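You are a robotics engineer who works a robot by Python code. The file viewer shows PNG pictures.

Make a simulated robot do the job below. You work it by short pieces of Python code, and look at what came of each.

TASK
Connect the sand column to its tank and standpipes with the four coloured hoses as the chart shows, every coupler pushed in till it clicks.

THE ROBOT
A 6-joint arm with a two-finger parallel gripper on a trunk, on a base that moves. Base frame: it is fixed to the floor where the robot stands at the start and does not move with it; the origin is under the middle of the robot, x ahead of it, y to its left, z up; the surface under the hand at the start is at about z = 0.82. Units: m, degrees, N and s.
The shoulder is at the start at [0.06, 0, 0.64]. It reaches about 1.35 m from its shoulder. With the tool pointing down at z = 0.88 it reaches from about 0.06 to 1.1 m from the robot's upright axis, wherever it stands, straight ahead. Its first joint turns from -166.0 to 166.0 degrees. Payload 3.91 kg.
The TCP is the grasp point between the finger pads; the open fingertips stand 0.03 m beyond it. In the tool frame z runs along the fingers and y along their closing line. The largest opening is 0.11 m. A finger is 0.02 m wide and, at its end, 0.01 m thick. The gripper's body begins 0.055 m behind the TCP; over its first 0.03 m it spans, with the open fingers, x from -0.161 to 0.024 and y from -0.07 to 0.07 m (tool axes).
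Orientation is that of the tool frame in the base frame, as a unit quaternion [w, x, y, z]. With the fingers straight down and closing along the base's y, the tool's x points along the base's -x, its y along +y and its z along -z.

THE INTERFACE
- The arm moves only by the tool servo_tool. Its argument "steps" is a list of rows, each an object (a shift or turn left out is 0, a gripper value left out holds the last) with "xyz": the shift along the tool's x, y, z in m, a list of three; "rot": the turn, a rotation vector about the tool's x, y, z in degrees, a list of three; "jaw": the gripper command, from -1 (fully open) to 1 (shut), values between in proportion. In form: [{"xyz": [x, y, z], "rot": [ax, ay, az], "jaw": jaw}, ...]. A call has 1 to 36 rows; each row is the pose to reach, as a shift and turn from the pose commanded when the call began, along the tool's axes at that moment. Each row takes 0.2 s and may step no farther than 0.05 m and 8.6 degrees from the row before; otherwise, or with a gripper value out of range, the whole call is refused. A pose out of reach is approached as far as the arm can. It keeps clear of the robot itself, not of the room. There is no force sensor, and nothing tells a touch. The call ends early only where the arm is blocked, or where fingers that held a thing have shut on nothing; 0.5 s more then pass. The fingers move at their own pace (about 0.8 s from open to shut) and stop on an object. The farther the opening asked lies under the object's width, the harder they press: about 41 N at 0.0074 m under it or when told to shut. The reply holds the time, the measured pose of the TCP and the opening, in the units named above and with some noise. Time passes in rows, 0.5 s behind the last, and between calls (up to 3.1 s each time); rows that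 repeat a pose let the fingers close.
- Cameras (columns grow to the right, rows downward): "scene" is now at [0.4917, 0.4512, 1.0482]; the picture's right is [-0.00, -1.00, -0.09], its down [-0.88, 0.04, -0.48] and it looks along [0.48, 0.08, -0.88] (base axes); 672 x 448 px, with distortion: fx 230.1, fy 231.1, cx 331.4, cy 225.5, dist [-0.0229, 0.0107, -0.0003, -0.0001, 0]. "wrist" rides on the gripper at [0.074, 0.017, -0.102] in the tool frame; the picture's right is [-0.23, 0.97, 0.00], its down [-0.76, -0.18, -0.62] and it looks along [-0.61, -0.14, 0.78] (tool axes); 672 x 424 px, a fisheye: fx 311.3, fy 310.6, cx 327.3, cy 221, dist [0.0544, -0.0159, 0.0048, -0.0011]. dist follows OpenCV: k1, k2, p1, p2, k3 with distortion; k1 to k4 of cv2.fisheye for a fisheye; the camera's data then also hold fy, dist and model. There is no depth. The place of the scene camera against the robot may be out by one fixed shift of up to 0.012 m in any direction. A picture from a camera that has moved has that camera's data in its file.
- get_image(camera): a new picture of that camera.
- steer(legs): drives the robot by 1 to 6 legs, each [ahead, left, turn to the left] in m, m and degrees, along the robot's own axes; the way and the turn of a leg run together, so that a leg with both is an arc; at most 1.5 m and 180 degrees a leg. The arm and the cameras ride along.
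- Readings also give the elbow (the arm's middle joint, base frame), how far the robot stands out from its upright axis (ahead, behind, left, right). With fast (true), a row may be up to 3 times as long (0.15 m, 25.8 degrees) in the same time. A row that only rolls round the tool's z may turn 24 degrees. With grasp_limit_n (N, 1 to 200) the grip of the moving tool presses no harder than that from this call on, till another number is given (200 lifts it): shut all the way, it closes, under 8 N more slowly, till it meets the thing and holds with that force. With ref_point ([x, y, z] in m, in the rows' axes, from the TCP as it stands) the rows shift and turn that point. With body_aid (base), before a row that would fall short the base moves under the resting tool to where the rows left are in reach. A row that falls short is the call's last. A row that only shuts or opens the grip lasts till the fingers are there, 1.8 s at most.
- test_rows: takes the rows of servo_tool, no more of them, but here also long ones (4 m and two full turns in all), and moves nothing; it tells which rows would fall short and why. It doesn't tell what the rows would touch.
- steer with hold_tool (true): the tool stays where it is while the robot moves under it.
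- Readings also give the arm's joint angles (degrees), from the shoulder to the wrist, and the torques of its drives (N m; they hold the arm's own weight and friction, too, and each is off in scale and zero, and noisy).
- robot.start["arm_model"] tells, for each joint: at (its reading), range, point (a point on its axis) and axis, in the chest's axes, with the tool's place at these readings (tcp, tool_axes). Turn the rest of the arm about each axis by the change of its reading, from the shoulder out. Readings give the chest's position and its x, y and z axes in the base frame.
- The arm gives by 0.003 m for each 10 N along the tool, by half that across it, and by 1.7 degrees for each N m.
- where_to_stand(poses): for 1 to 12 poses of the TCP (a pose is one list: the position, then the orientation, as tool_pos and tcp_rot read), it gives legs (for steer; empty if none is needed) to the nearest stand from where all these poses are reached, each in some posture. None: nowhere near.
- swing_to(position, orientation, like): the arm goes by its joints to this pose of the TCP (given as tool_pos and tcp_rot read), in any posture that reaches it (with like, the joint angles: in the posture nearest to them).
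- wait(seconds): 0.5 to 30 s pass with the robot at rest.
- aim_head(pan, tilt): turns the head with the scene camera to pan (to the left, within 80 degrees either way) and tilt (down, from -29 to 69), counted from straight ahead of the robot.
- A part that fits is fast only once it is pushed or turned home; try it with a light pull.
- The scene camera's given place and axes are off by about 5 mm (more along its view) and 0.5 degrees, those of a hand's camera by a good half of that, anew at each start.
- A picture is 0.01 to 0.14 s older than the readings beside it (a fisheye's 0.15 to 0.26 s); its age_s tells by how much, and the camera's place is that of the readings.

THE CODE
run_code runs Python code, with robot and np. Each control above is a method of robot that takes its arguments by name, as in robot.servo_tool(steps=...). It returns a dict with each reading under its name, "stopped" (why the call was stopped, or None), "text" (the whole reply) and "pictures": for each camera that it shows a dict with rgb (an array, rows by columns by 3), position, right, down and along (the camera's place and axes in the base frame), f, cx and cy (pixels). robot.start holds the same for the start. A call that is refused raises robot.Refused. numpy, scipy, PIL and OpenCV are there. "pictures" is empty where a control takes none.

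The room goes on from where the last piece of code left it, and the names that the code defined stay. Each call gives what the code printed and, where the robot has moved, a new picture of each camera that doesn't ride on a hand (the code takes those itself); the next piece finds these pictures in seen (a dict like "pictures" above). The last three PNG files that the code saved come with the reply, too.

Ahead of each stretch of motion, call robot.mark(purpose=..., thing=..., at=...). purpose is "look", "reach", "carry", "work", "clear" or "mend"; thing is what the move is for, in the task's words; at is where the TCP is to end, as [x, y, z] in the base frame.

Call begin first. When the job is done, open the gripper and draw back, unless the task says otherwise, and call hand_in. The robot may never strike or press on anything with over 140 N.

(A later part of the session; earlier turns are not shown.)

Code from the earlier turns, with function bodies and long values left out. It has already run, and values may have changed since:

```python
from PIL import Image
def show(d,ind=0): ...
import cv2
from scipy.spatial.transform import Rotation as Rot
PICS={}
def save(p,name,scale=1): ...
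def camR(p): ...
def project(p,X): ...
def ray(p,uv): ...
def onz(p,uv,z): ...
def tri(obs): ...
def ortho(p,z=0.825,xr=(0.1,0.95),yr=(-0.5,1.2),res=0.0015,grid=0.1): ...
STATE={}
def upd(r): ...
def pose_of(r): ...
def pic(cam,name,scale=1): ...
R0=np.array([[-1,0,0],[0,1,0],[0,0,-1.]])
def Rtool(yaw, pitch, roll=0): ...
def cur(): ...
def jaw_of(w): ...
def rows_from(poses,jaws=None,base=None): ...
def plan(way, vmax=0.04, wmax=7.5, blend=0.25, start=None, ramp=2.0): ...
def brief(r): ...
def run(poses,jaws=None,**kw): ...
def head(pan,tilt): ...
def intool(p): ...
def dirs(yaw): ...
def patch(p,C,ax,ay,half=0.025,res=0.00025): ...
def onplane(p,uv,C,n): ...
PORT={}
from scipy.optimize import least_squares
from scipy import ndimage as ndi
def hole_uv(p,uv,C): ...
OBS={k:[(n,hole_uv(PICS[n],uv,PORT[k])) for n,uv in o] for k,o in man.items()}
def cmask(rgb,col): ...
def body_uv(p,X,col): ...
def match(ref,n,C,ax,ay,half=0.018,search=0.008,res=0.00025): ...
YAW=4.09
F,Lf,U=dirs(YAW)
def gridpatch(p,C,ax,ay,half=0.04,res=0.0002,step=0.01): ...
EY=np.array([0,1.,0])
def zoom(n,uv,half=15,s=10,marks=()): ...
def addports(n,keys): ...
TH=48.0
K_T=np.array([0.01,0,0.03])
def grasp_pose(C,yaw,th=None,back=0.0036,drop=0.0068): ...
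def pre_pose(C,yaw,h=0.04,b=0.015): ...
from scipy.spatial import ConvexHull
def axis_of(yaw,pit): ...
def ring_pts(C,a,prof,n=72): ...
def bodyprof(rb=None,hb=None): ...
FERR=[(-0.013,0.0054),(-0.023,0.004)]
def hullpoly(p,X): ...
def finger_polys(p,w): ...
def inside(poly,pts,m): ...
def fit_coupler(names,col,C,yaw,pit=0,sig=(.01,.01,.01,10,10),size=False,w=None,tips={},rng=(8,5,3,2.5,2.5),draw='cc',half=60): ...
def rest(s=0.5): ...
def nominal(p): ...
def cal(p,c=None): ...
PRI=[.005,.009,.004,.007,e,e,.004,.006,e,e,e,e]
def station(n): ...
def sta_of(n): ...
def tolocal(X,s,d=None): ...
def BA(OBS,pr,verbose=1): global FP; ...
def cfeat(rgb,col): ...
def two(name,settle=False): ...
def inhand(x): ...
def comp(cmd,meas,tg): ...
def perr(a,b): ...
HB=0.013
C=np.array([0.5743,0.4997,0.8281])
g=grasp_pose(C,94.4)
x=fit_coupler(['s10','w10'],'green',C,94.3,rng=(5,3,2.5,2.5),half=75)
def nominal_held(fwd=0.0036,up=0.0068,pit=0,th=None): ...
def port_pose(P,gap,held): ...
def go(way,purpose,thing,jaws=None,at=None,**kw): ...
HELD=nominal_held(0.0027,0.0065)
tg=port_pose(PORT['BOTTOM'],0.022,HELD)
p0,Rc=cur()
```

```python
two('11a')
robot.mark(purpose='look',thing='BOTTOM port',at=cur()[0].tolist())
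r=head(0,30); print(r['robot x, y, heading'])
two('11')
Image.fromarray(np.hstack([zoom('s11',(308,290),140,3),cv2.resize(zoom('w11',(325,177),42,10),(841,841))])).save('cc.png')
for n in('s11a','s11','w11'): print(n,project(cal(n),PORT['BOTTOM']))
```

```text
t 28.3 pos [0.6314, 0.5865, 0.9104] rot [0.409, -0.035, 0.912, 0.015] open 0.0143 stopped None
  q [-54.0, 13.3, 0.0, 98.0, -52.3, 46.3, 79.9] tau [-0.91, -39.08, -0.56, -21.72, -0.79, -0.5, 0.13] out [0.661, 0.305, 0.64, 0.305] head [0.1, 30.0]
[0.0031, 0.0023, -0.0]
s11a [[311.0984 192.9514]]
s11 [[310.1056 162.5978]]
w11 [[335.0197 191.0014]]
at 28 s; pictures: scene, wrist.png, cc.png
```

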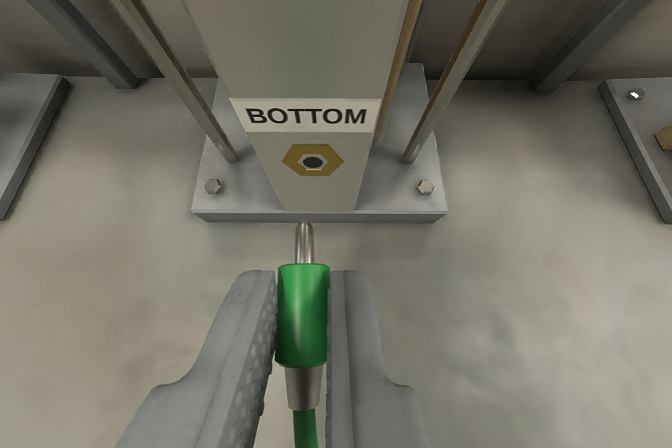

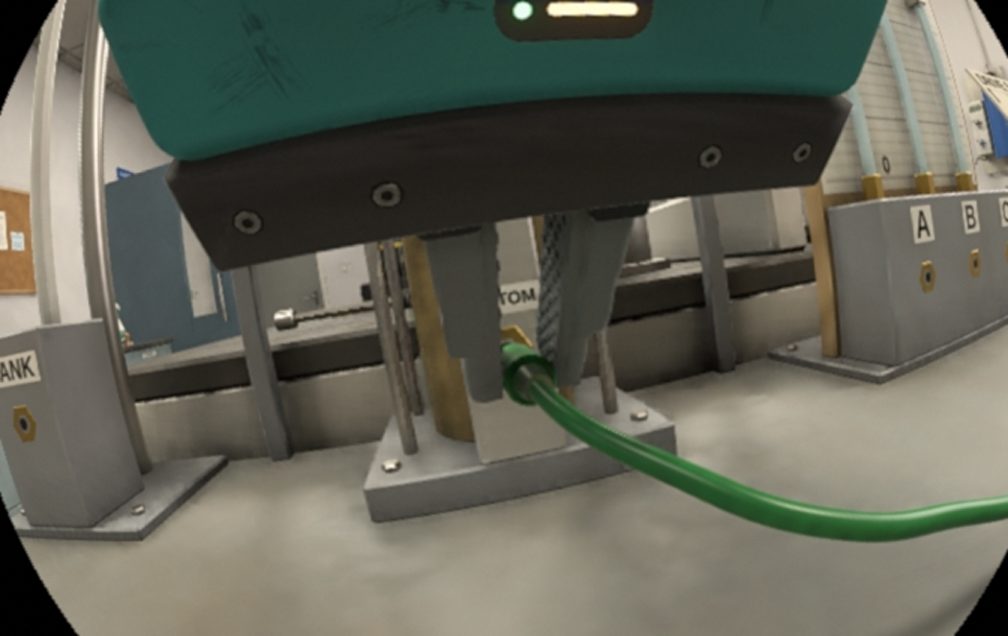

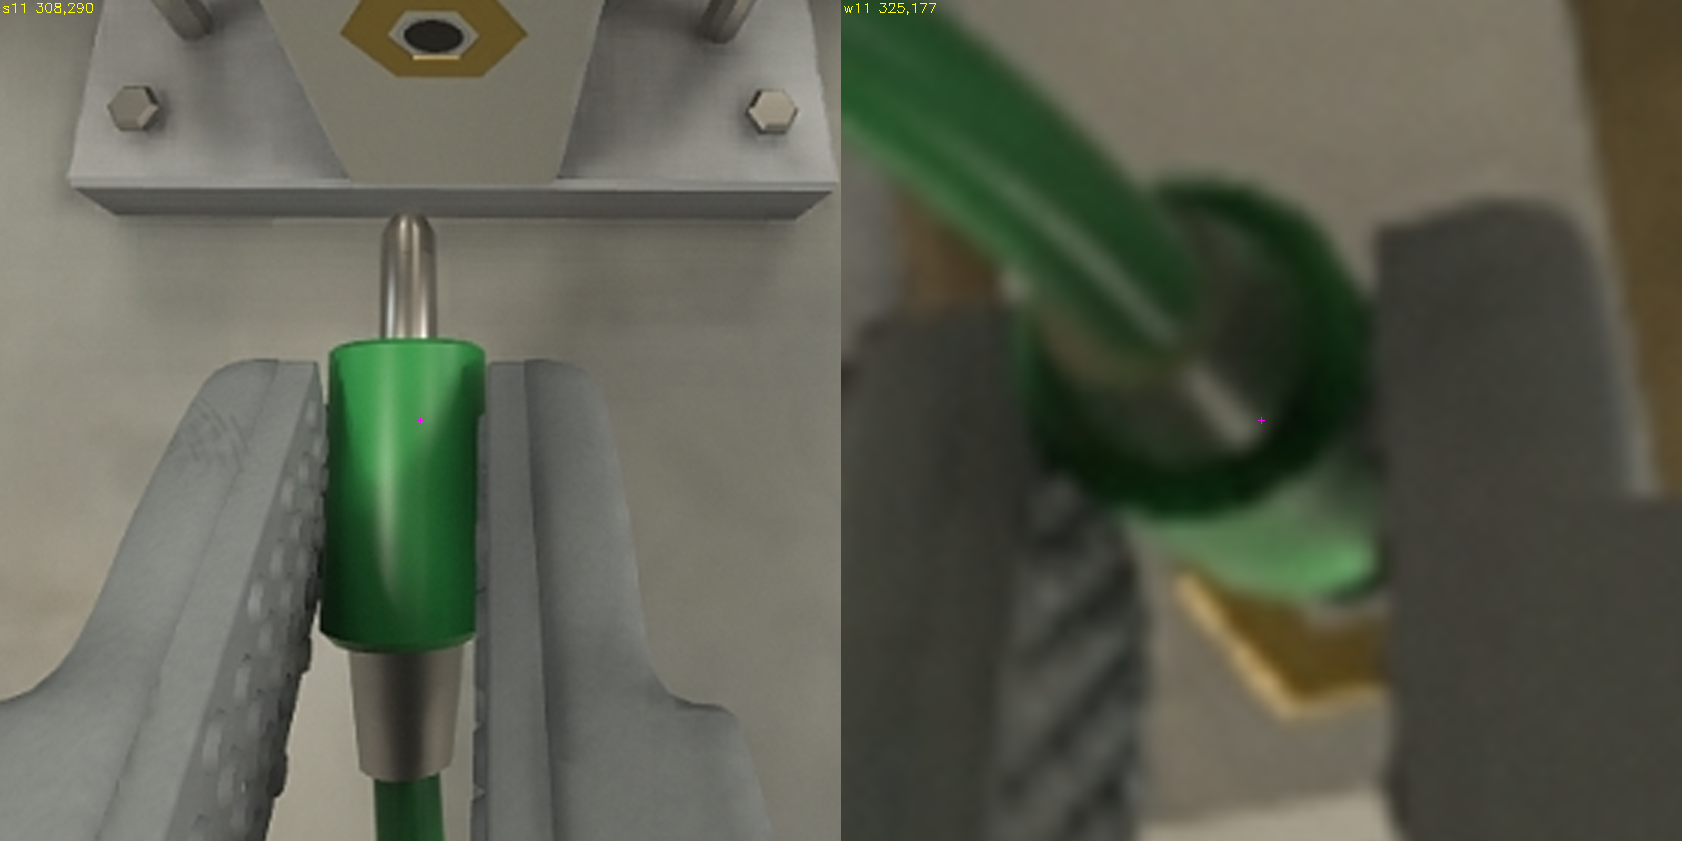

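```python
NOSE=[(0.013,0.0029),(0.0235,0.0029),(0.0255,0.0024),(0.027,0.0012)]
def fit_held(names,col,x0=(0.0036,0,0.0068,0,0),draw='cc',rng=(6,4,2.5,2,2),th=None,port=None):
    P=[cal(n) for n in names]; x=np.array(x0,float); xi=x.copy(); sg=np.array([0.005,0.0005,0.003,10,0.5]); w=STATE['r']['opening']
    tl,Rl=P[0]['tool']
    def held(x):
        c,a=nominal_held(x[0],x[2],x[3],th); a=a+EY*np.radians(x[4]); return c+EY*x[1],a/np.linalg.norm(a)
    def geo(x):
        c,a=held(x); return tl+Rl@c,Rl@a
    for it,R_ in enumerate(rng):
        C,a=geo(x); X=ring_pts(C,a,bodyprof()); M=[]
        for p in P:
            fe=cfeat(p['rgb'],col)
            uv=project(p,X); h=ConvexHull(uv).vertices; i0=h;i1=np.roll(h,-1); L=np.linalg.norm(uv[i1]-uv[i0],axis=1); cs=np.r_[0,np.cumsum(L)]
            u=np.arange(0,cs[-1],1.0); j=np.searchsorted(cs,u,'right')-1; t=((u-cs[j])/L[j])[:,None]
            pts=uv[i0[j]]*(1-t)+uv[i1[j]]*t; d=(uv[i1[j]]-uv[i0[j]])/L[j][:,None]; nr=np.c_[d[:,1],-d[:,0]]
            ok=np.ones(len(pts),bool); sc=(p['position']-C)@a
            if sc<-HB: ok&=~inside(hullpoly(p,ring_pts(C,a,FERR+[(-0.04,0.004)])),pts,1.5)
            if sc>HB+0.002: ok&=~inside(hullpoly(p,ring_pts(C,a,NOSE)),pts,2)
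            for fp in finger_polys(p,w): ok&=~inside(fp,pts,1.5)
            g=np.arange(-R_-1,R_+1.01,0.125); S=(pts[:,None]+g[None,:,None]*nr[:,None]).astype(np.float32)
            if it<2 or p['model']=='radial':
                v=cv2.remap(fe,S[...,0],S[...,1],cv2.INTER_CUBIC); gr=-ndi.gaussian_filter1d(v,6,axis=1,order=1)[:,8:-8]
            else:
                v=cv2.remap(p['rgb'].astype(np.float32),S[...,0],S[...,1],cv2.INTER_CUBIC); gr=np.linalg.norm(ndi.gaussian_filter1d(v,5,axis=1,order=1),axis=2)[:,8:-8]
            k=gr.argmax(1); ok&=(k>0)&(k<gr.shape[1]-1)&(gr.max(1)>0.8)
            tg=pts+g[8:-8][k][:,None]*nr; M.append((i0[j][ok],i1[j][ok],t[ok],nr[ok],tg[ok]))
        def res(x):
            X=ring_pts(*geo(x),bodyprof()); o=[]
            for p,(i0,i1,t,nr,tg) in zip(P,M):
                uv=project(p,X); r=((uv[i0]*(1-t)+uv[i1]*t-tg)*nr).sum(1)/0.6; o.append(np.sign(r)*np.sqrt(np.log1p(r*r))*0.5)
            return np.r_[np.concatenate(o),(x-xi)/sg]
        s=least_squares(res,x,x_scale=[1e-3]*3+[3,3]); x=s.x
    C,a=geo(x); sd=np.sqrt(np.diag(np.linalg.inv(s.jac.T@s.jac))); sc=np.array([1e3,1e3,1e3,1,1])
    print('held fwd,left,up mm, pitch,yaw',(x*sc).round(1),'sd',(sd*sc).round(2),'n',[len(m[0]) for m in M],'cost %.1f'%s.cost)
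    ims=[]
    for p,m in zip(P,M):
        rad=p['model']=='radial'; c=np.round(project(p,C+a*(0.018 if rad else 0.005))[0]); hf=125 if rad else 35; k=3 if rad else 10; im=zoom(p,c,hf,k)
        for pr in(bodyprof(),NOSE,FERR):
            cv2.polylines(im,[np.round((hullpoly(p,ring_pts(C,a,pr))-c+hf)*k).astype(np.int32)],True,(255,255,255),1)
        for q in m[4]: cv2.circle(im,tuple(int(v) for v in np.round((q-c+hf)*k)),1,(255,0,255),-1)
        if port is not None:
            tt=np.arange(6)*np.pi/3; cv2.polylines(im,[np.round((project(p,port+0.011*(np.cos(tt)[:,None]*Lf+np.sin(tt)[:,None]*U))-c+hf)*k).astype(np.int32)],True,(0,255,255),1)
        ims.append(cv2.resize(im,(701,701),interpolation=cv2.INTER_AREA))
    Image.fromarray(np.hstack(ims)).save(draw+'.png')
    if port is not None:
        d=port-(C+a*0.027); print('port from tip: ahead,left,up mm',(np.array([d@F,d@Lf,d@U])*1000).round(1),'axis yaw,pitch',np.degrees([a@Lf,a@U]).round(1))
    return held(x),x
addports('s11a',['BOTTOM']); addports('s11',['BOTTOM']); addports('w11',['TANK','A','B'])
PT=BA(OBS,PRI,1)
for k in PORT: PORT[k]=PT[k]
Pl=tolocal(PORT['BOTTOM'],sta_of('s11')); print(Pl)
HELD,xh=fit_held(['s11','w11'],'green',(0.0027,0,0.0065,0,0),port=Pl)
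```

```text
sta s0 [-0.1  0.4  0.3 -0.  -0.8 -2. ]
sta s5 [ 0.  -0.1  0.1  0.5 -0.2 -0.2]
sta s8 [-0.7  0.2  0.6  0.3  0.7  1.5]
sta s11a [ 0.8 -0.6 -0.9 -0.4  0.   1.2]
scene [ 4.3 -1.4  0.7 -0.2  2.4 -1.8 -0.9  0.7 -0.3  1.4 -4.1 -5.7  0.   0.  -0.   0.  -0.  -0. ] 
wrist [ 1.1 -1.1 -2.4  2.2  4.3 -4.5  0.   0.  -0.  -0.   0.   0.  -0.   0.  -0.  -0.  -0.  -0. ] [0.0096 0.0299 0.0008] cost 56.2
fingers [-0.3  0.2  0.   0.3 -0.5 -0.1 -0.4 -0.1  0.1 -0.5  0.1  0.2  0.1 -0.7  0.1 -1.8 -0.1 -0.1 -0.2 -0.3  0.5 -0.4 -0.2  1.3 -0.3 -0.6 -0.1  0.4  0.5 -0.3 -0.   0.4 -0.7  0.1 -1.   1.3]
INLET [0.6977 0.5904 1.11  ] s5(0.2,0.1) s6(0.1,-0.0) w5(0.3,-0.0)
TOP [0.6987 0.5906 1.03  ] s5(0.1,0.0) s6(0.1,0.1) w5(0.3,-0.1) s2(-0.0,-0.0) s7(-0.0,-0.0)
MIDDLE [0.699  0.5907 0.96  ] s5(0.0,-0.0) s6(0.1,0.1) w5(0.2,-0.2) s2(0.1,0.1) s0(-0.2,-0.1) s4(0.1,-0.1) s7(0.1,0.1)
BOTTOM [0.6991 0.5909 0.89  ] s6(0.1,0.1) w5(0.2,-0.1) s2(0.1,0.2) s0(-0.1,-0.1) s4(0.2,-0.1) s7(0.1,0.1) w8(0.0,0.0) s11a(0.2,0.2) s11(-0.3,-0.2)
TANK [0.6789 0.8593 0.891 ] s6(-0.2,-0.0) w5(-0.2,0.0) s2(0.0,-0.0) w0(-0.0,0.0) s7(-0.1,0.1) w11(-0.0,-0.0)
A [0.7211 0.3064 0.8791] s0(0.0,-0.1) s1(0.0,0.1) s6(-0.0,0.2) w5(0.1,-0.1) s4(0.0,-0.1) s7(-0.1,0.0) w11(-0.0,0.0)
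B [0.7268 0.2314 0.8788] s0(-0.0,-0.1) s1(-0.0,0.0) s6(-0.0,0.0) w5(-0.1,0.0) s4(-0.0,-0.0) s7(-0.0,0.0) w11(-0.1,-0.0)
C [0.7321 0.1565 0.8788] s0(0.0,-0.1) s1(-0.1,0.0) s6(-0.0,0.0) w5(-0.1,0.0) s4(-0.0,0.0) s7(0.0,-0.1)
gL [0.5744 0.4993 0.8281] s0(-0.3,0.5) s2(-0.5,-0.5) s4(0.4,-0.6) s6(0.1,0.1) w5(0.3,-0.0) s8(-0.4,0.3) w8(0.2,-0.2)
[0.6998 0.5904 0.8891]
held fwd,left,up mm, pitch,yaw [ 2.  -0.1  6.9  0.3  0.6] sd [0.06 0.13 0.13 0.81 0.42] n [103, 34] cost 7.9
port from tip: ahead,left,up mm [23.8 -1.3 -1.1] axis yaw,pitch [0.9 0.6]
at 28 s; pictures: cc.png
```

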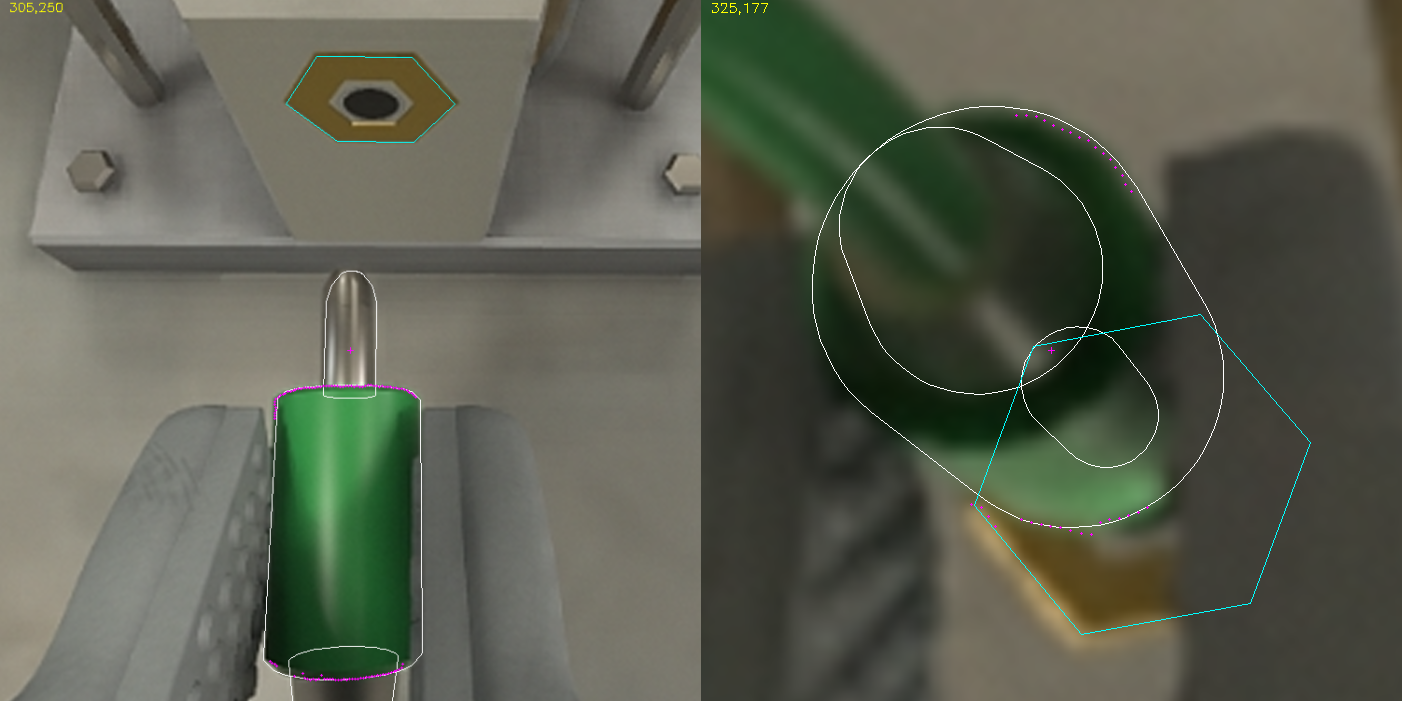

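```python
def shifted(d):
    p,R=cur(); return p+F*d[0]+Lf*d[1]+U*d[2],R
go([shifted((0.0218,-0.0014,-0.0010))],'carry','green hose, left coupler to BOTTOM',vmax=0.008)
```

```text
t 29.6 pos [0.6517, 0.5878, 0.9089] rot [0.408, -0.034, 0.912, 0.014] open 0.0143 stopped None
  q [-52.7, 14.6, 0.0, 96.4, -51.7, 45.6, 78.4] tau [0.2, -39.88, -0.59, -21.88, -0.97, -0.59, 0.18] out [0.682, 0.305, 0.642, 0.305] head [0.1, 30.0]
  rows 5 err (array([-1.5,  1.1, -0.5]), array([-0.06,  0.1 , -0.15]))
at 30 s; pictures: scene
```

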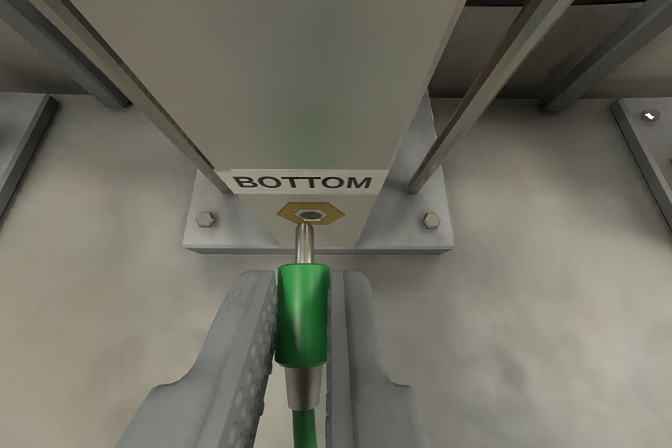

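```python
two('12')
def local_port(name,key,others,hexr=0.0113,use_hole=True,rng=(0.0025,0.0015,0.001)):
    # small pose error of this station from the target port's hex outline and the other ports' holes
    ps,pw=cal('s'+name),cal('w'+name); t=ps['tool'][0]; ob=[]
    for k in others:
        uv=project(pw,PORT[k])[0]
        if 8<uv[0]<664 and 8<uv[1]<416: ob.append((pw,PORT[k],hole_uv(pw,uv,PORT[k])))
    loc=lambda X,d: X+np.cross(d[3:],X-t)+d[:3]
    d=np.zeros(6); fe=cfeat(ps['rgb'],'yellow')
    for R_ in rng:
        Pl=loc(PORT[key],d); E=[]
        for i in range(6):
            if not use_hole and i==4: continue
            an=np.radians(30+60*i); n=np.cos(an)*Lf+np.sin(an)*U; tg=np.cross(F,n)
            for s in np.linspace(-0.004,0.004,7):
                g=np.linspace(-R_,R_,61); X=Pl+n*hexr*0.866+tg*s+g[:,None]*n
                if not use_hole and i in(3,5) and abs((X[30]-Pl)@Lf)<0.007: continue
                uv=project(ps,X).astype(np.float32)
                v=cv2.remap(fe,uv[None,:,0],uv[None,:,1],cv2.INTER_CUBIC)[0]; gr=-ndi.gaussian_filter1d(v,0.0002/(g[1]-g[0]),order=1); k=gr.argmax()
                if 2<k<58: E.append((n,ray(ps,uv[k])))
        N=np.array([a for a,_ in E]); V=np.array([b for _,b in E])
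        def ed(d):
            Pl=loc(PORT[key],d); X=ps['position']+V*(((Pl-ps['position'])@F)/(V@F))[:,None]; return ((X-Pl)*N).sum(1)-hexr*0.866
        def res(d):
            r=ed(d)/0.0003
            return np.r_[np.sign(r)*np.sqrt(np.log1p(r*r))*0.7,np.concatenate([(project(p,loc(X,d))[0]-uv)/0.4 for p,X,uv in ob]+[[]]),d/np.repeat([0.001,0.0015],3)]
        s=least_squares(res,d,x_scale=0.001); d=s.x
    print('station err',(d*1000).round(1),'hex resid mm mean %.2f sd %.2f n %d'%(ed(d).mean()*1e3,ed(d).std()*1e3,len(N)),[np.round(project(p,loc(X,d))[0]-uv,1) for p,X,uv in ob])
    return loc(PORT[key],d)
print(local_port('11','BOTTOM',['TANK','A','B']))
Pl=local_port('12','BOTTOM',['TANK','A','B'],use_hole=False); print(Pl)
HELD,xh=fit_held(['s12','w12'],'green',xh,port=Pl)
```

```text
station err [ 0.9 -0.6 -0.7 -0.3  0.   0.9] hex resid mm mean 0.07 sd 0.06 n 42 [array([-0.2,  0.4]), array([0. , 0.2]), array([-0.1,  0.1])]
[0.7    0.5904 0.8893]
station err [-0.1 -0.9 -0.5  0.6  0.1 -0.1] hex resid mm mean 0.03 sd 0.09 n 33 [array([-0. ,  0.2])]
[0.699  0.59   0.8895]
held fwd,left,up mm, pitch,yaw [ 2.4 -0.   7.   1.8  1.2] sd [0.06 0.12 0.12 0.74 0.4 ] n [104, 38] cost 7.6
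port from tip: ahead,left,up mm [ 2.3 -1.7  0.1] axis yaw,pitch [1.4 2. ]
at 30 s; pictures: wrist.png, cc.png
```

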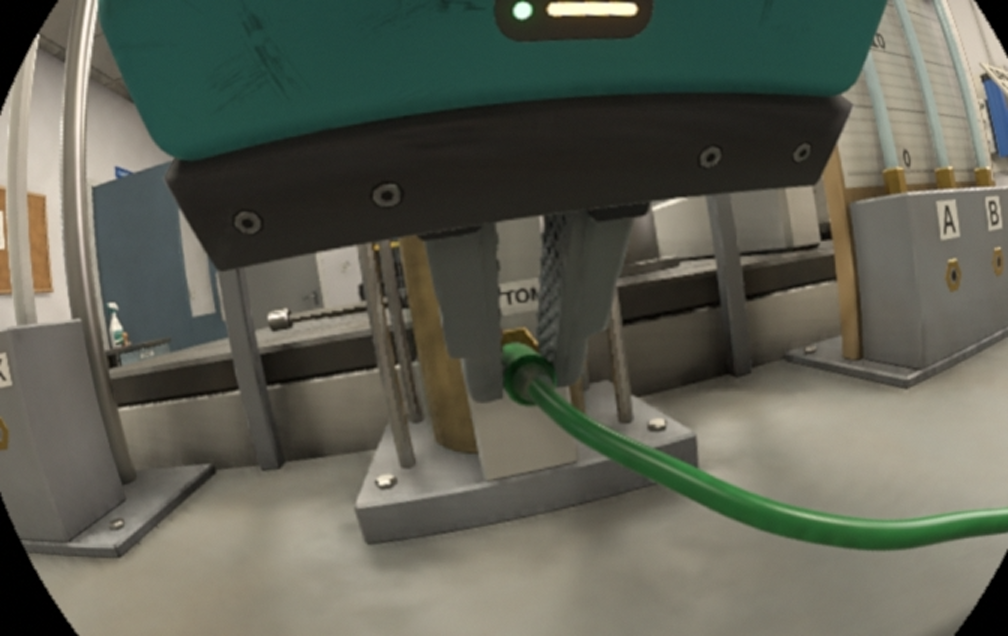

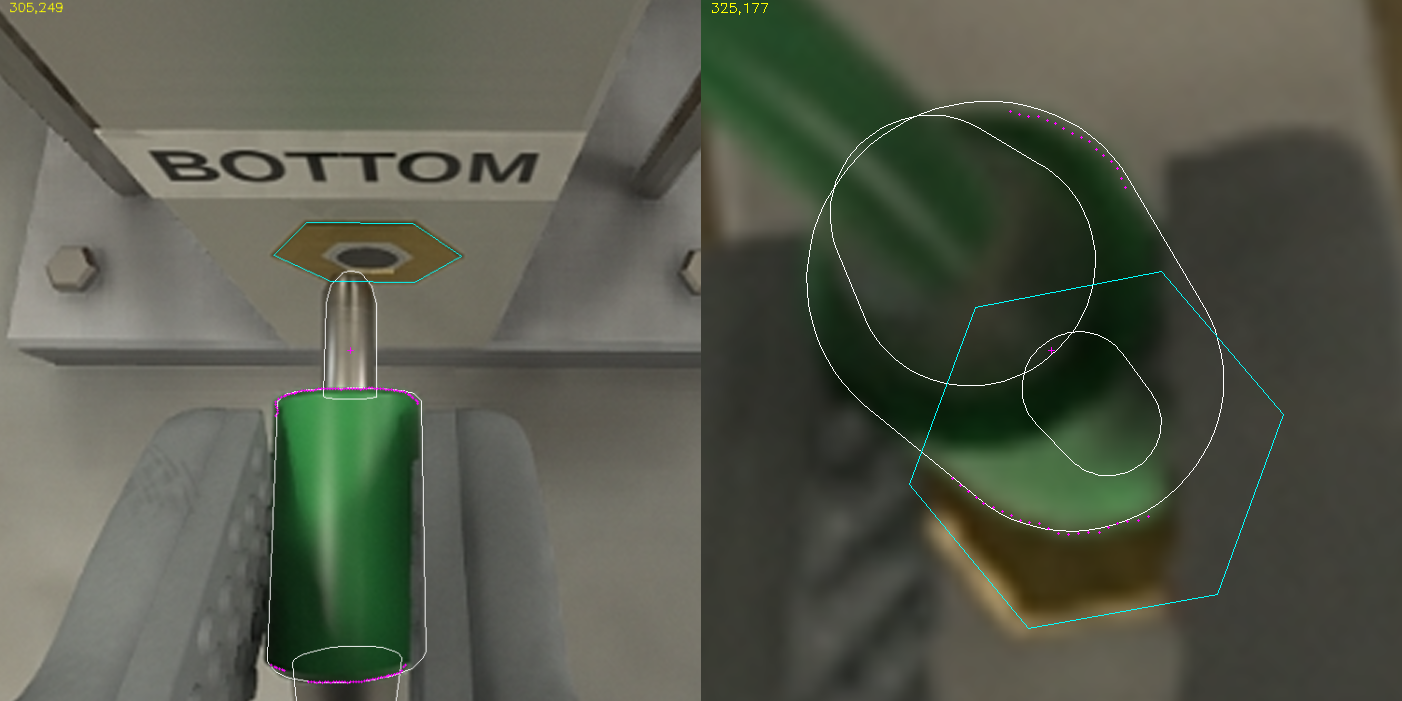

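```python
def push(d,thing,over=0.002,step=0.003):
    ahead,l,u=d; end=ahead+0.014+over; a0=max(0,ahead-0.0015)
    xs=[a0*0.6,a0]+list(np.linspace(a0,end,int(np.ceil((end-a0)/step))+1)[1:])
    ps=[shifted((a,l,u)) for a in xs]
    robot.mark(purpose='work',thing=thing,at=ps[-1][0].tolist()); run(ps)
    d=cur()[0]-ps[-1][0]; print('  short by ahead,left,up',(np.array([d@F,d@Lf,d@U])*1000).round(1),perr(cur(),ps[-1])[1])
push((0.0023,-0.0018,0.0004),'green coupler into BOTTOM')
two('13'); Image.fromarray(np.hstack([zoom('s13',(308,290),110,3),cv2.resize(zoom('w13',(325,177),42,10),(661,661))])).save('cc.png')
```

```text
t 32.1 pos [0.6682, 0.5857, 0.9105] rot [0.404, -0.034, 0.914, 0.013] open 0.0143 stopped None
  q [-51.6, 15.6, 0.0, 94.8, -50.3, 45.4, 76.4] tau [5.09, -40.29, -0.28, -25.95, -2.15, -1.43, 0.07] out [0.699, 0.305, 0.642, 0.305] head [0.1, 30.0]
  short by ahead,left,up [-2.  -1.5  1.2] [-0.12  0.51 -0.05]
at 32 s; pictures: scene, wrist.png, cc.png
```

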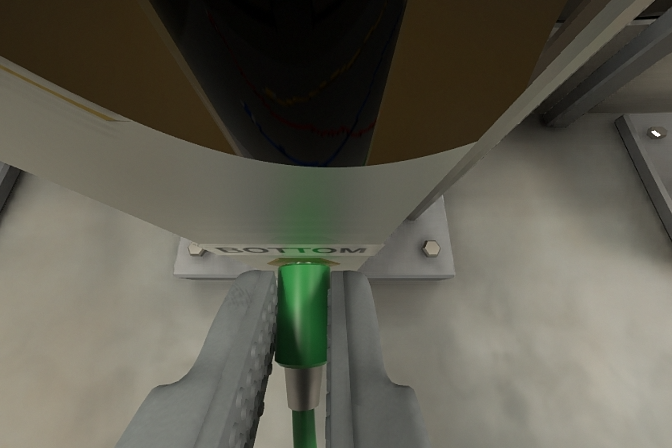

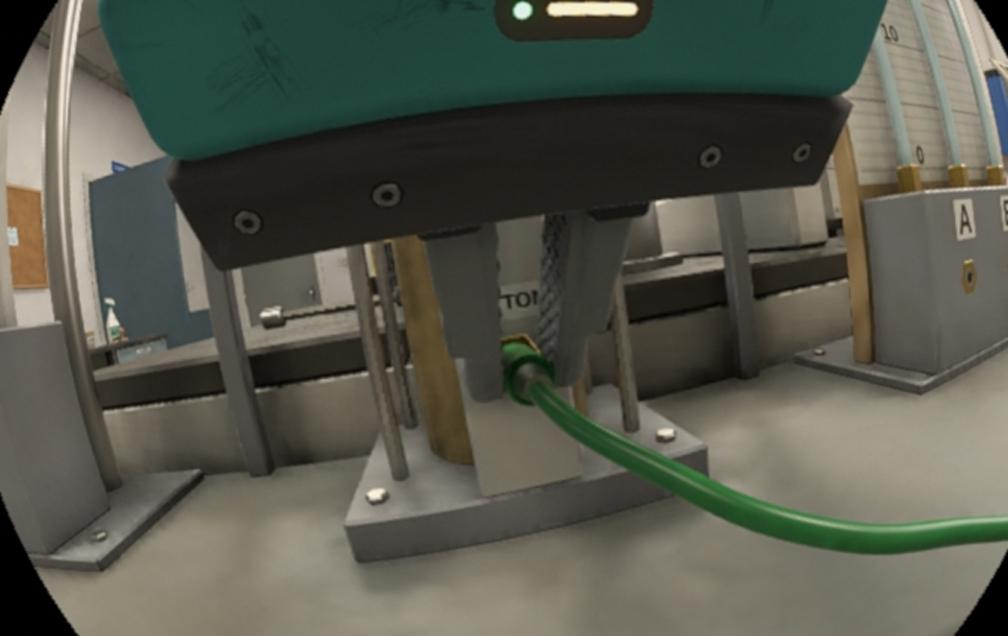

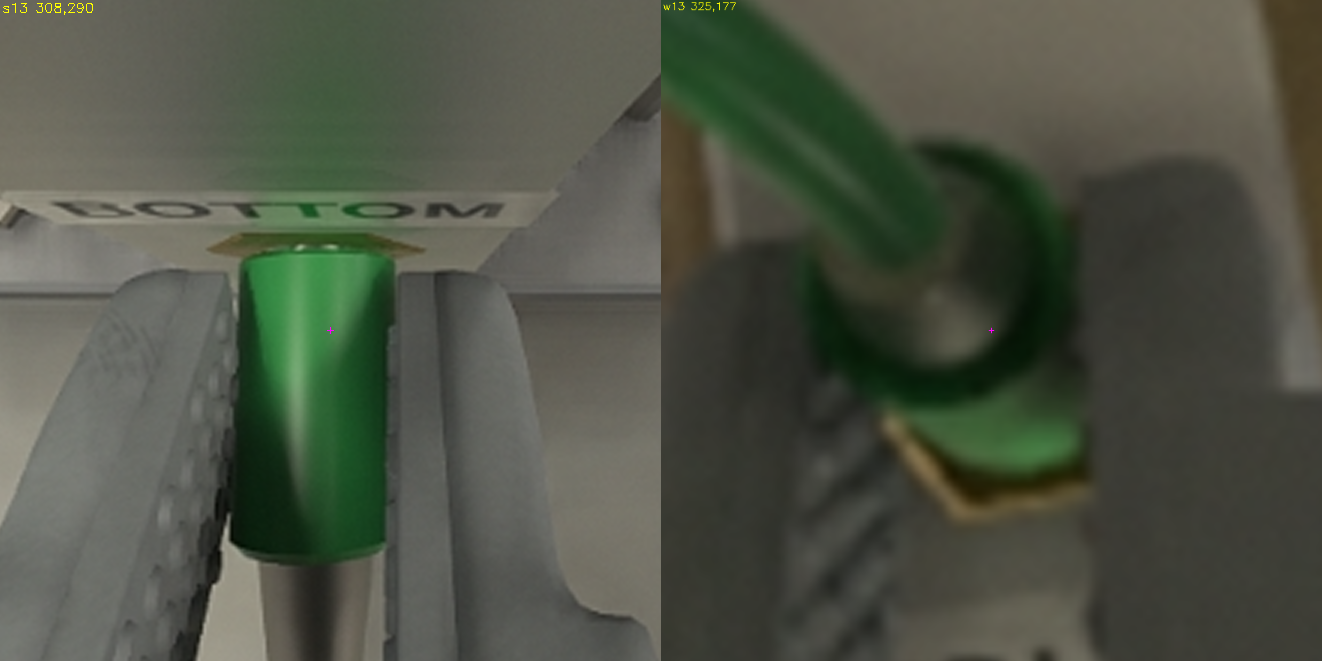

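```python
AM=robot.start['arm_model']
def fk(q,r=None):
    r=r or STATE['r']; R=np.eye(3); t=np.zeros(3); P=[];A=[]
    for i in range(7):
        p=R@np.array(AM['point'][i])+t; a=R@np.array(AM['axis'][i]); P.append(p);A.append(a)
        M=Rot.from_rotvec(a*np.radians(q[i]-AM['at'][i])).as_matrix(); R=M@R; t=M@(t-p)+p
    Cx=np.array(r['chest axes']).T; c=np.array(r['chest position'])
    return np.array(P)@Cx.T+c,np.array(A)@Cx.T,Cx@(R@np.array(AM['tcp'])+t)+c,Cx@R@np.array(AM['tool_axes']).T
def force(tau0,r=None,pt=None):
    r=r or STATE['r']; P,A,t,R=fk(r['joint angles'],r); X=t+R@(K_T if pt is None else pt)
    J=np.cross(A,X-P); d=np.array(r['joint torques'])-np.array(tau0); w=1/np.array([.7,1,1,.7,.15,.15,.1])
    f,rs,_,_=np.linalg.lstsq(J*w[:,None],d*w,rcond=None)
    print('  force by hand ahead,left,up N',np.array([f@F,f@Lf,f@U]).round(1),'resid',rs.round(1)); return f
tau0=[-0.3,-40.3,-0.55,-21.9,-0.9,-0.5,0.15]
force(tau0,pt=HELD[0]+HELD[1]*0.02); force(tau0,pt=np.array([-0.083,0,-0.037]))
two('13')
Pl=local_port('13','BOTTOM',['A'],use_hole=False); print(Pl)
HELD,xh=fit_held(['s13','w13'],'green',(0.0022,0,0.0069,0.5,0),port=Pl)
```

```text
force by hand ahead,left,up N [11.   1.6  1.9] resid [2.5]
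  force by hand ahead,left,up N [13.3  2.6  4.4] resid [6.]
station err [ 0.6 -2.   0.   0.2 -0.1  1.1] hex resid mm mean 0.21 sd 0.39 n 32 [array([-0.4,  0.1])]
[0.6997 0.5889 0.89  ]
held fwd,left,up mm, pitch,yaw [ 2.7 -0.2  7.6  7.1  0.2] sd [0.05 0.13 0.13 0.64 0.42] n [103, 32] cost 12.3
port from tip: ahead,left,up mm [-13.4   1.1  -3.7] axis yaw,pitch [0.3 6.8]
at 32 s; pictures: wrist.png, cc.png
```

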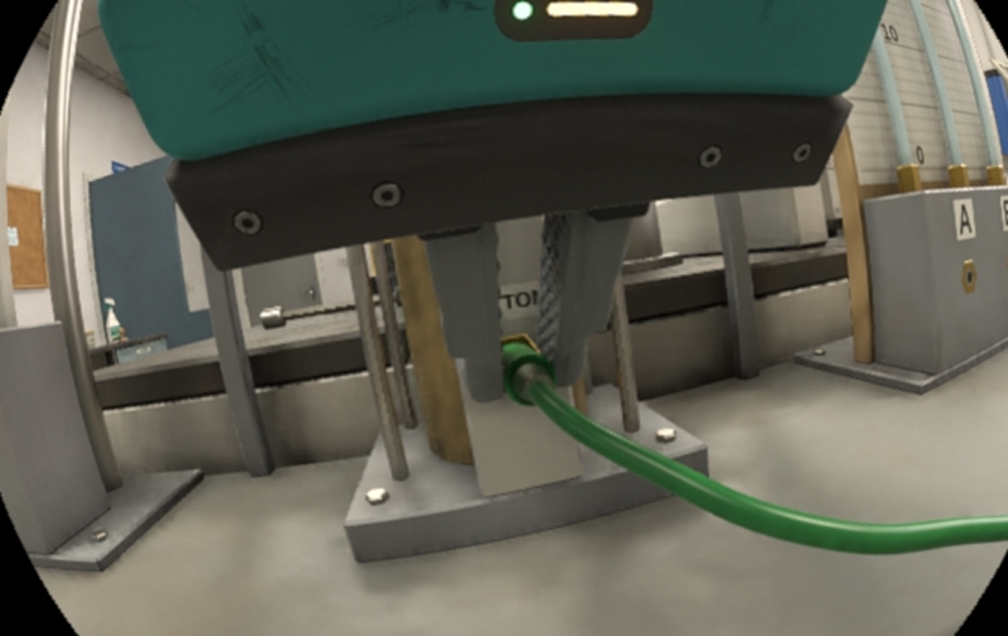

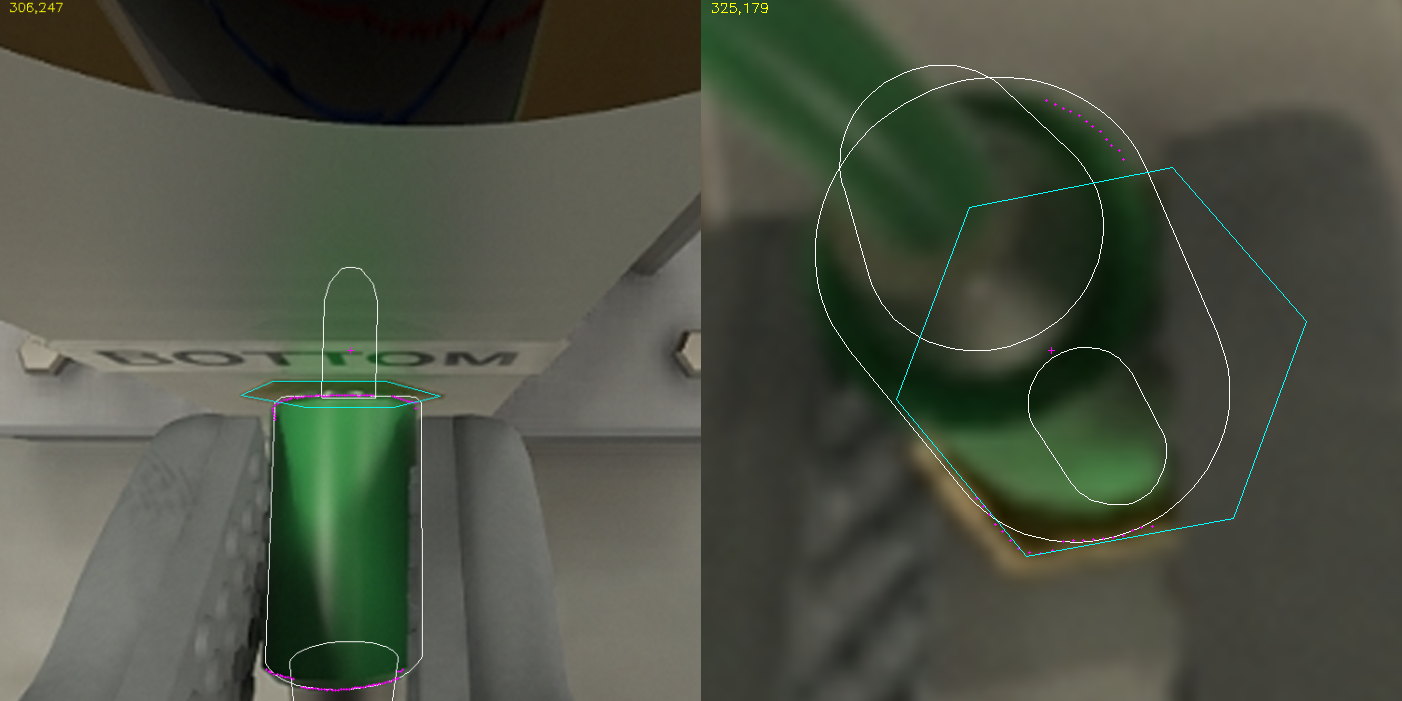

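```python
def nudge(d,purpose,thing,n=2):
    ps=[shifted(np.array(d)*(i+1)/n) for i in range(n)]; p0=cur()[0]
    robot.mark(purpose=purpose,thing=thing,at=ps[-1][0].tolist()); run(ps); m=cur()[0]-p0
    print('  moved',(np.array([m@F,m@Lf,m@U])*1000).round(1))
nudge((0.0025,0,0),'work','green coupler into BOTTOM'); force(tau0)
two('14')
nudge((-0.0065,0,0),'work','light pull on the green coupler',3); force(tau0)
two('15')
Image.fromarray(np.hstack([zoom(n,(305,265),40,5) for n in('s13','s14','s15')])).save('cc.png')
```

```text
t 32.7 pos [0.6692, 0.5872, 0.9113] rot [0.403, -0.033, 0.915, 0.012] open 0.0143 stopped None
  q [-51.5, 15.6, 0.0, 94.7, -50.0, 45.4, 76.1] tau [7.52, -39.97, -0.53, -26.45, -2.78, -1.52, 0.12] out [0.699, 0.305, 0.642, 0.305] head [0.1, 30.0]
  moved [1.1 1.4 0.8]
  force by hand ahead,left,up N [15.3  1.2  2.1] resid [1.3]
t 33.5 pos [0.669, 0.5871, 0.911] rot [0.406, -0.034, 0.913, 0.014] open 0.0143 stopped None
  q [-51.6, 15.5, 0.0, 95.0, -50.7, 45.1, 76.7] tau [1.31, -43.07, -0.76, -22.78, -1.03, -0.18, -0.02] out [0.699, 0.305, 0.641, 0.305] head [0.1, 30.0]
  moved [-0.2 -0.1 -0.3]
  force by hand ahead,left,up N [-0.5 -2.   2.1] resid [4.4]
at 34 s; pictures: scene, wrist.png, cc.png
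```

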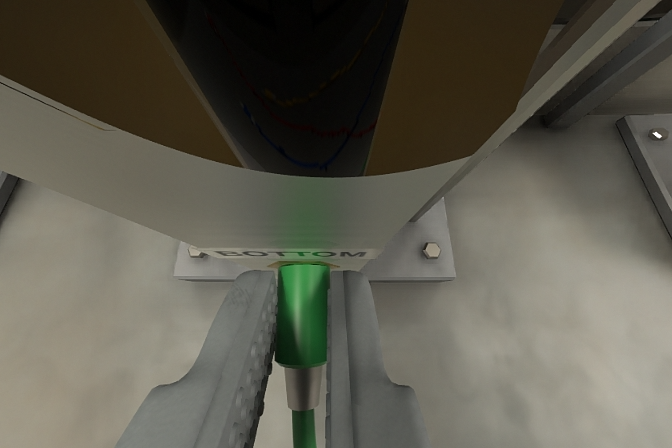

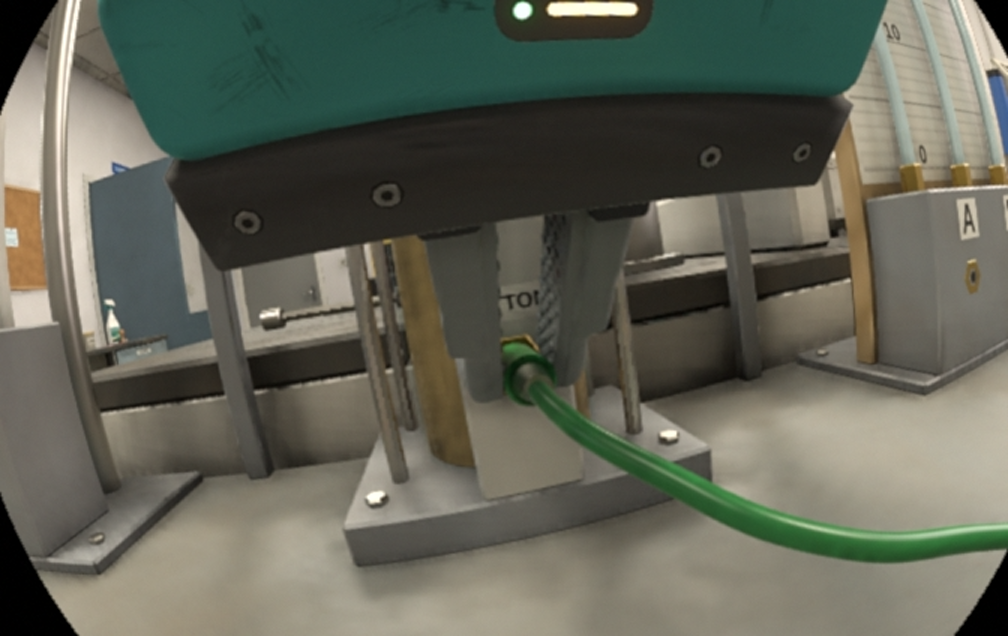

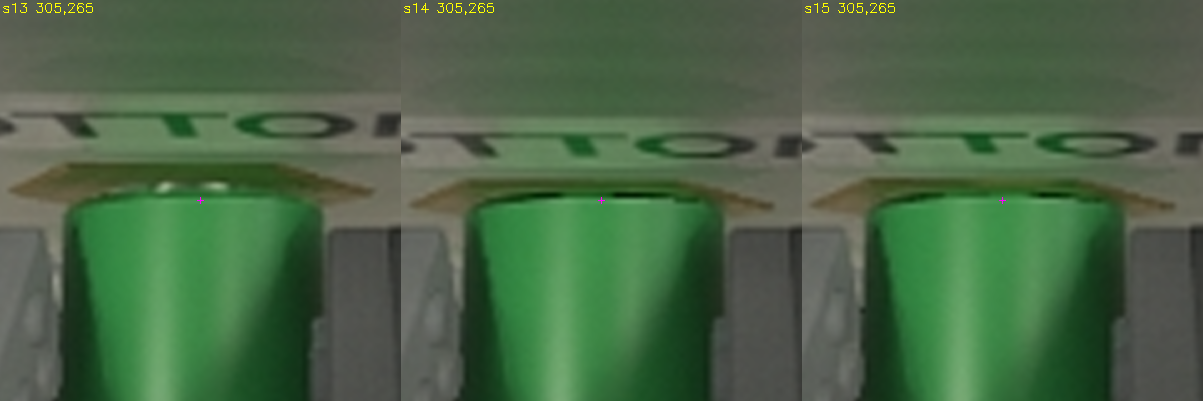

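```python
nudge((-0.003,0,0),'work','light pull on the green coupler',2); force(tau0)
two('16')
Image.fromarray(np.hstack([zoom(n,(305,265),40,5) for n in('s14','s15','s16')])).save('cc.png')
```

```text
t 34.1 pos [0.6698, 0.5864, 0.9104] rot [0.409, -0.035, 0.912, 0.017] open 0.0143 stopped None
  q [-51.7, 15.2, 0.0, 95.4, -51.3, 44.7, 77.3] tau [-3.28, -46.03, -0.24, -20.51, -0.04, 0.92, 0.05] out [0.699, 0.305, 0.641, 0.305] head [0.1, 30.0]
  moved [ 0.7 -0.8 -0.6]
  force by hand ahead,left,up N [-12.1  -5.    3.2] resid [1.]
at 34 s; pictures: scene, wrist.png, cc.png
```

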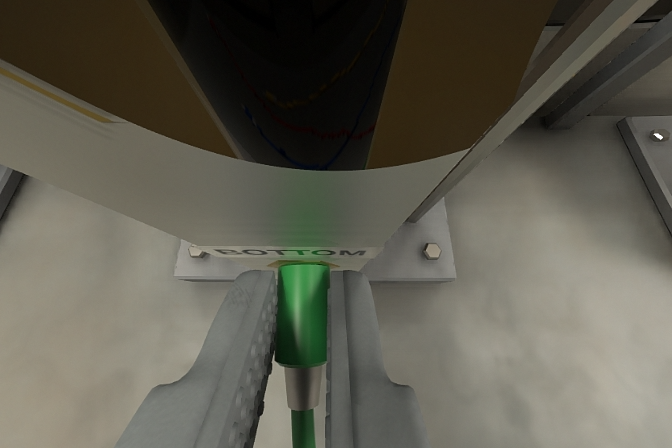

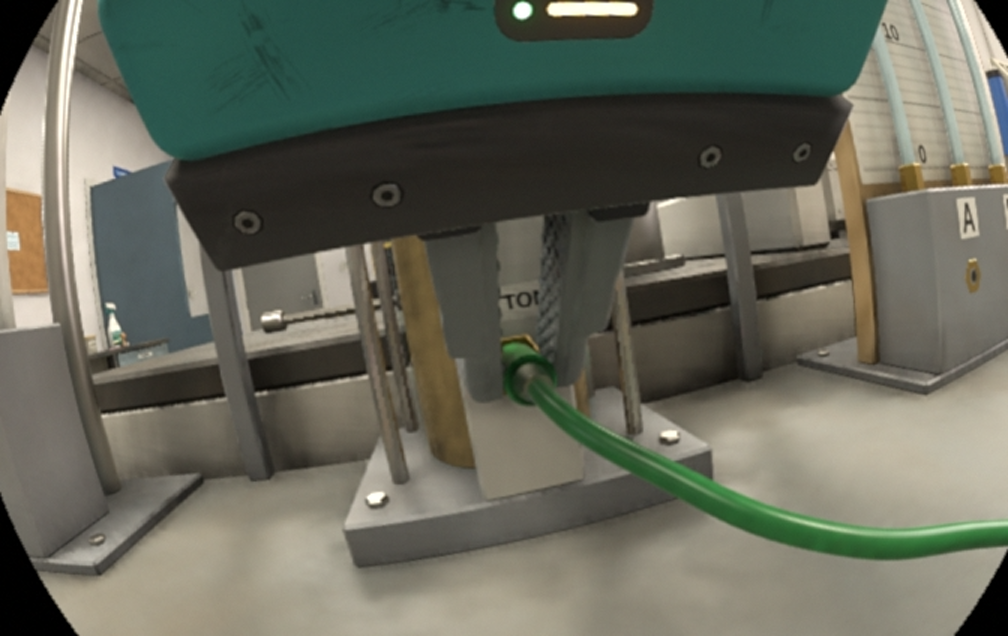

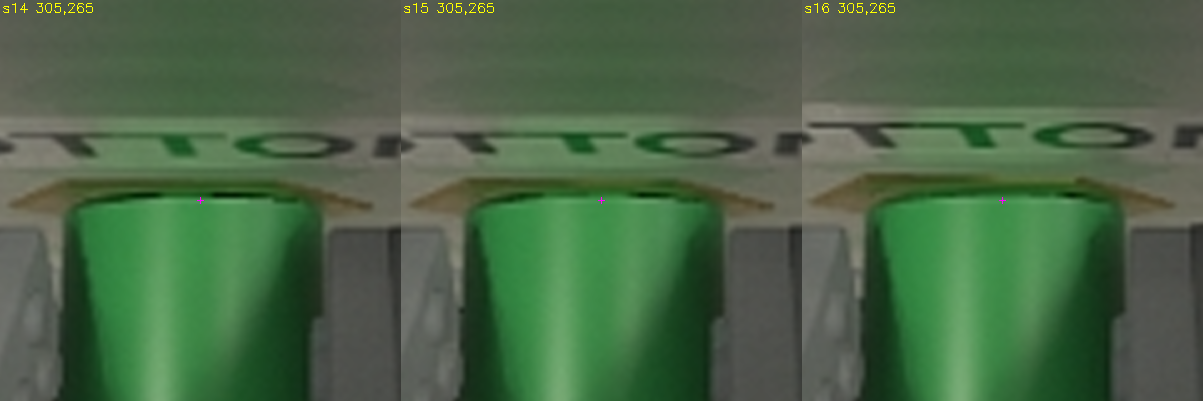

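```python
OPEN=jaw_of(0.036)
def release(thing,relax=0.0025,back=0.05,up=0.04):
    a=shifted((relax,0,0)); b=shifted((-back,0,up))
    ps=[a,a]+plan([b],start=a,vmax=0.03,ramp=1.5)
    robot.mark(purpose='clear',thing=thing,at=b[0].tolist()); run(ps,[1]+[OPEN]*(len(ps)-1))
release('green coupler in BOTTOM')
two('17'); Image.fromarray(PICS['s17']['rgb']).save('cc.png')
go([(np.array([0.58,0.48,0.98]),Rtool(-15,48)),(np.array([0.585,0.17,0.96]),Rtool(-80,48))],'reach','green hose, right coupler')
```

```text
t 36.0 pos [0.6157, 0.5824, 0.9511] rot [0.41, -0.033, 0.912, 0.01] open 0.036 stopped None
  q [-55.0, 11.2, 0.0, 96.5, -50.2, 49.7, 77.0] tau [-0.77, -38.0, -0.85, -22.33, -0.81, -0.44, 0.04] out [0.646, 0.305, 0.637, 0.305] head [0.1, 30.0]
t 39.2 pos [0.5863, 0.1735, 0.9583] rot [0.311, 0.586, 0.702, -0.259] open 0.036 stopped None
  q [-32.9, 1.2, 0.0, 107.7, -43.3, 93.0, 119.2] tau [0.28, -25.48, -0.68, -20.43, -1.12, 0.33, 0.19] out [0.637, 0.305, 0.397, 0.305] head [0.1, 30.0]
  rows 14 err (array([ 1.3,  3.5, -1.7]), array([ 0.26, -0.  ,  0.31]))
at 39 s; pictures: scene, wrist.png, cc.png
```

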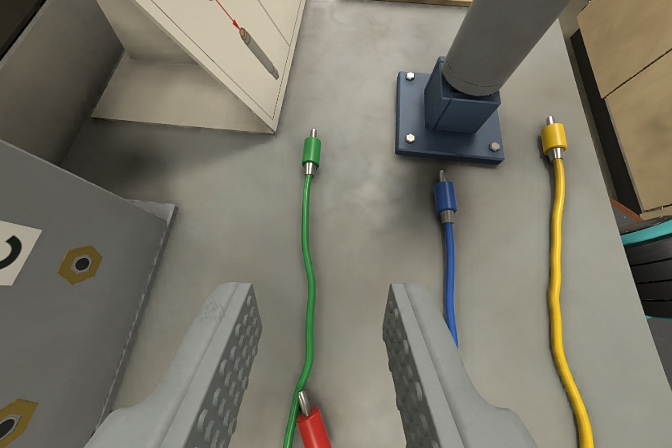

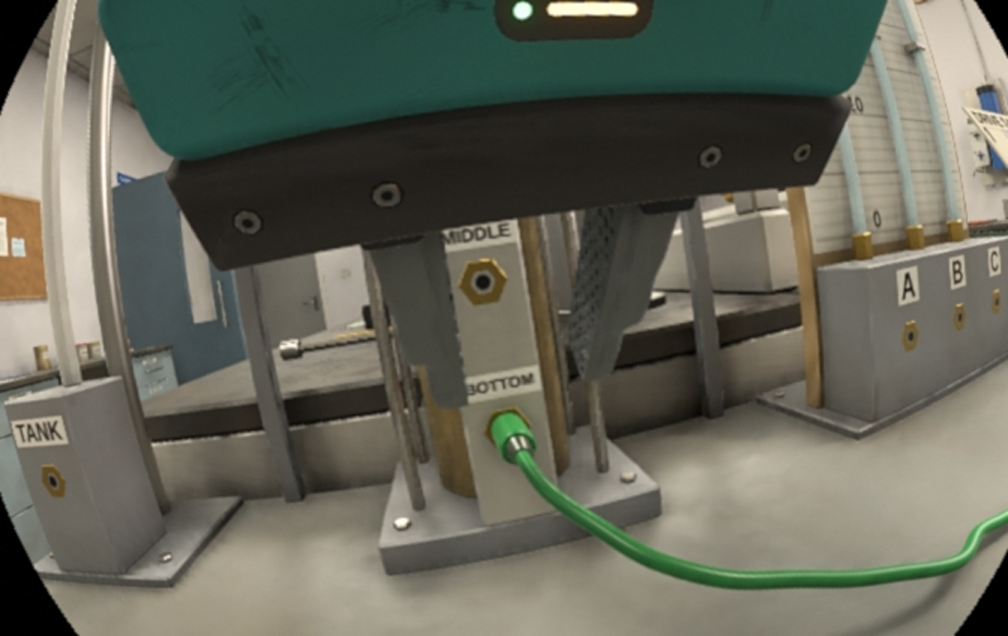

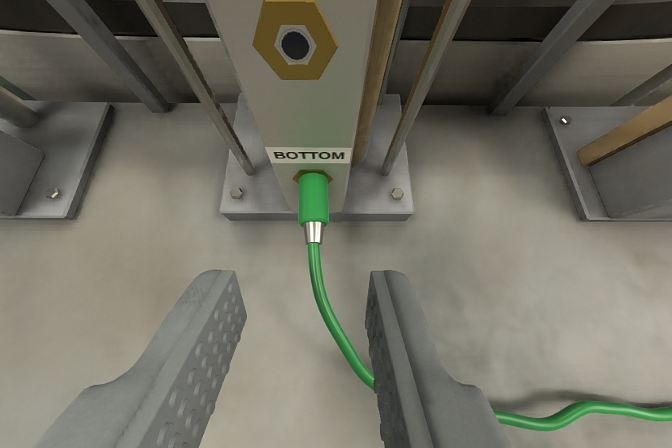

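```python
two('18')
Image.fromarray(ortho(cal('s18'),0.828,(0.3,0.8),(-0.3,0.4),0.0007,0.05)).save('cc.png')
```

```text
at 39 s; pictures: wrist.png, cc.png
```

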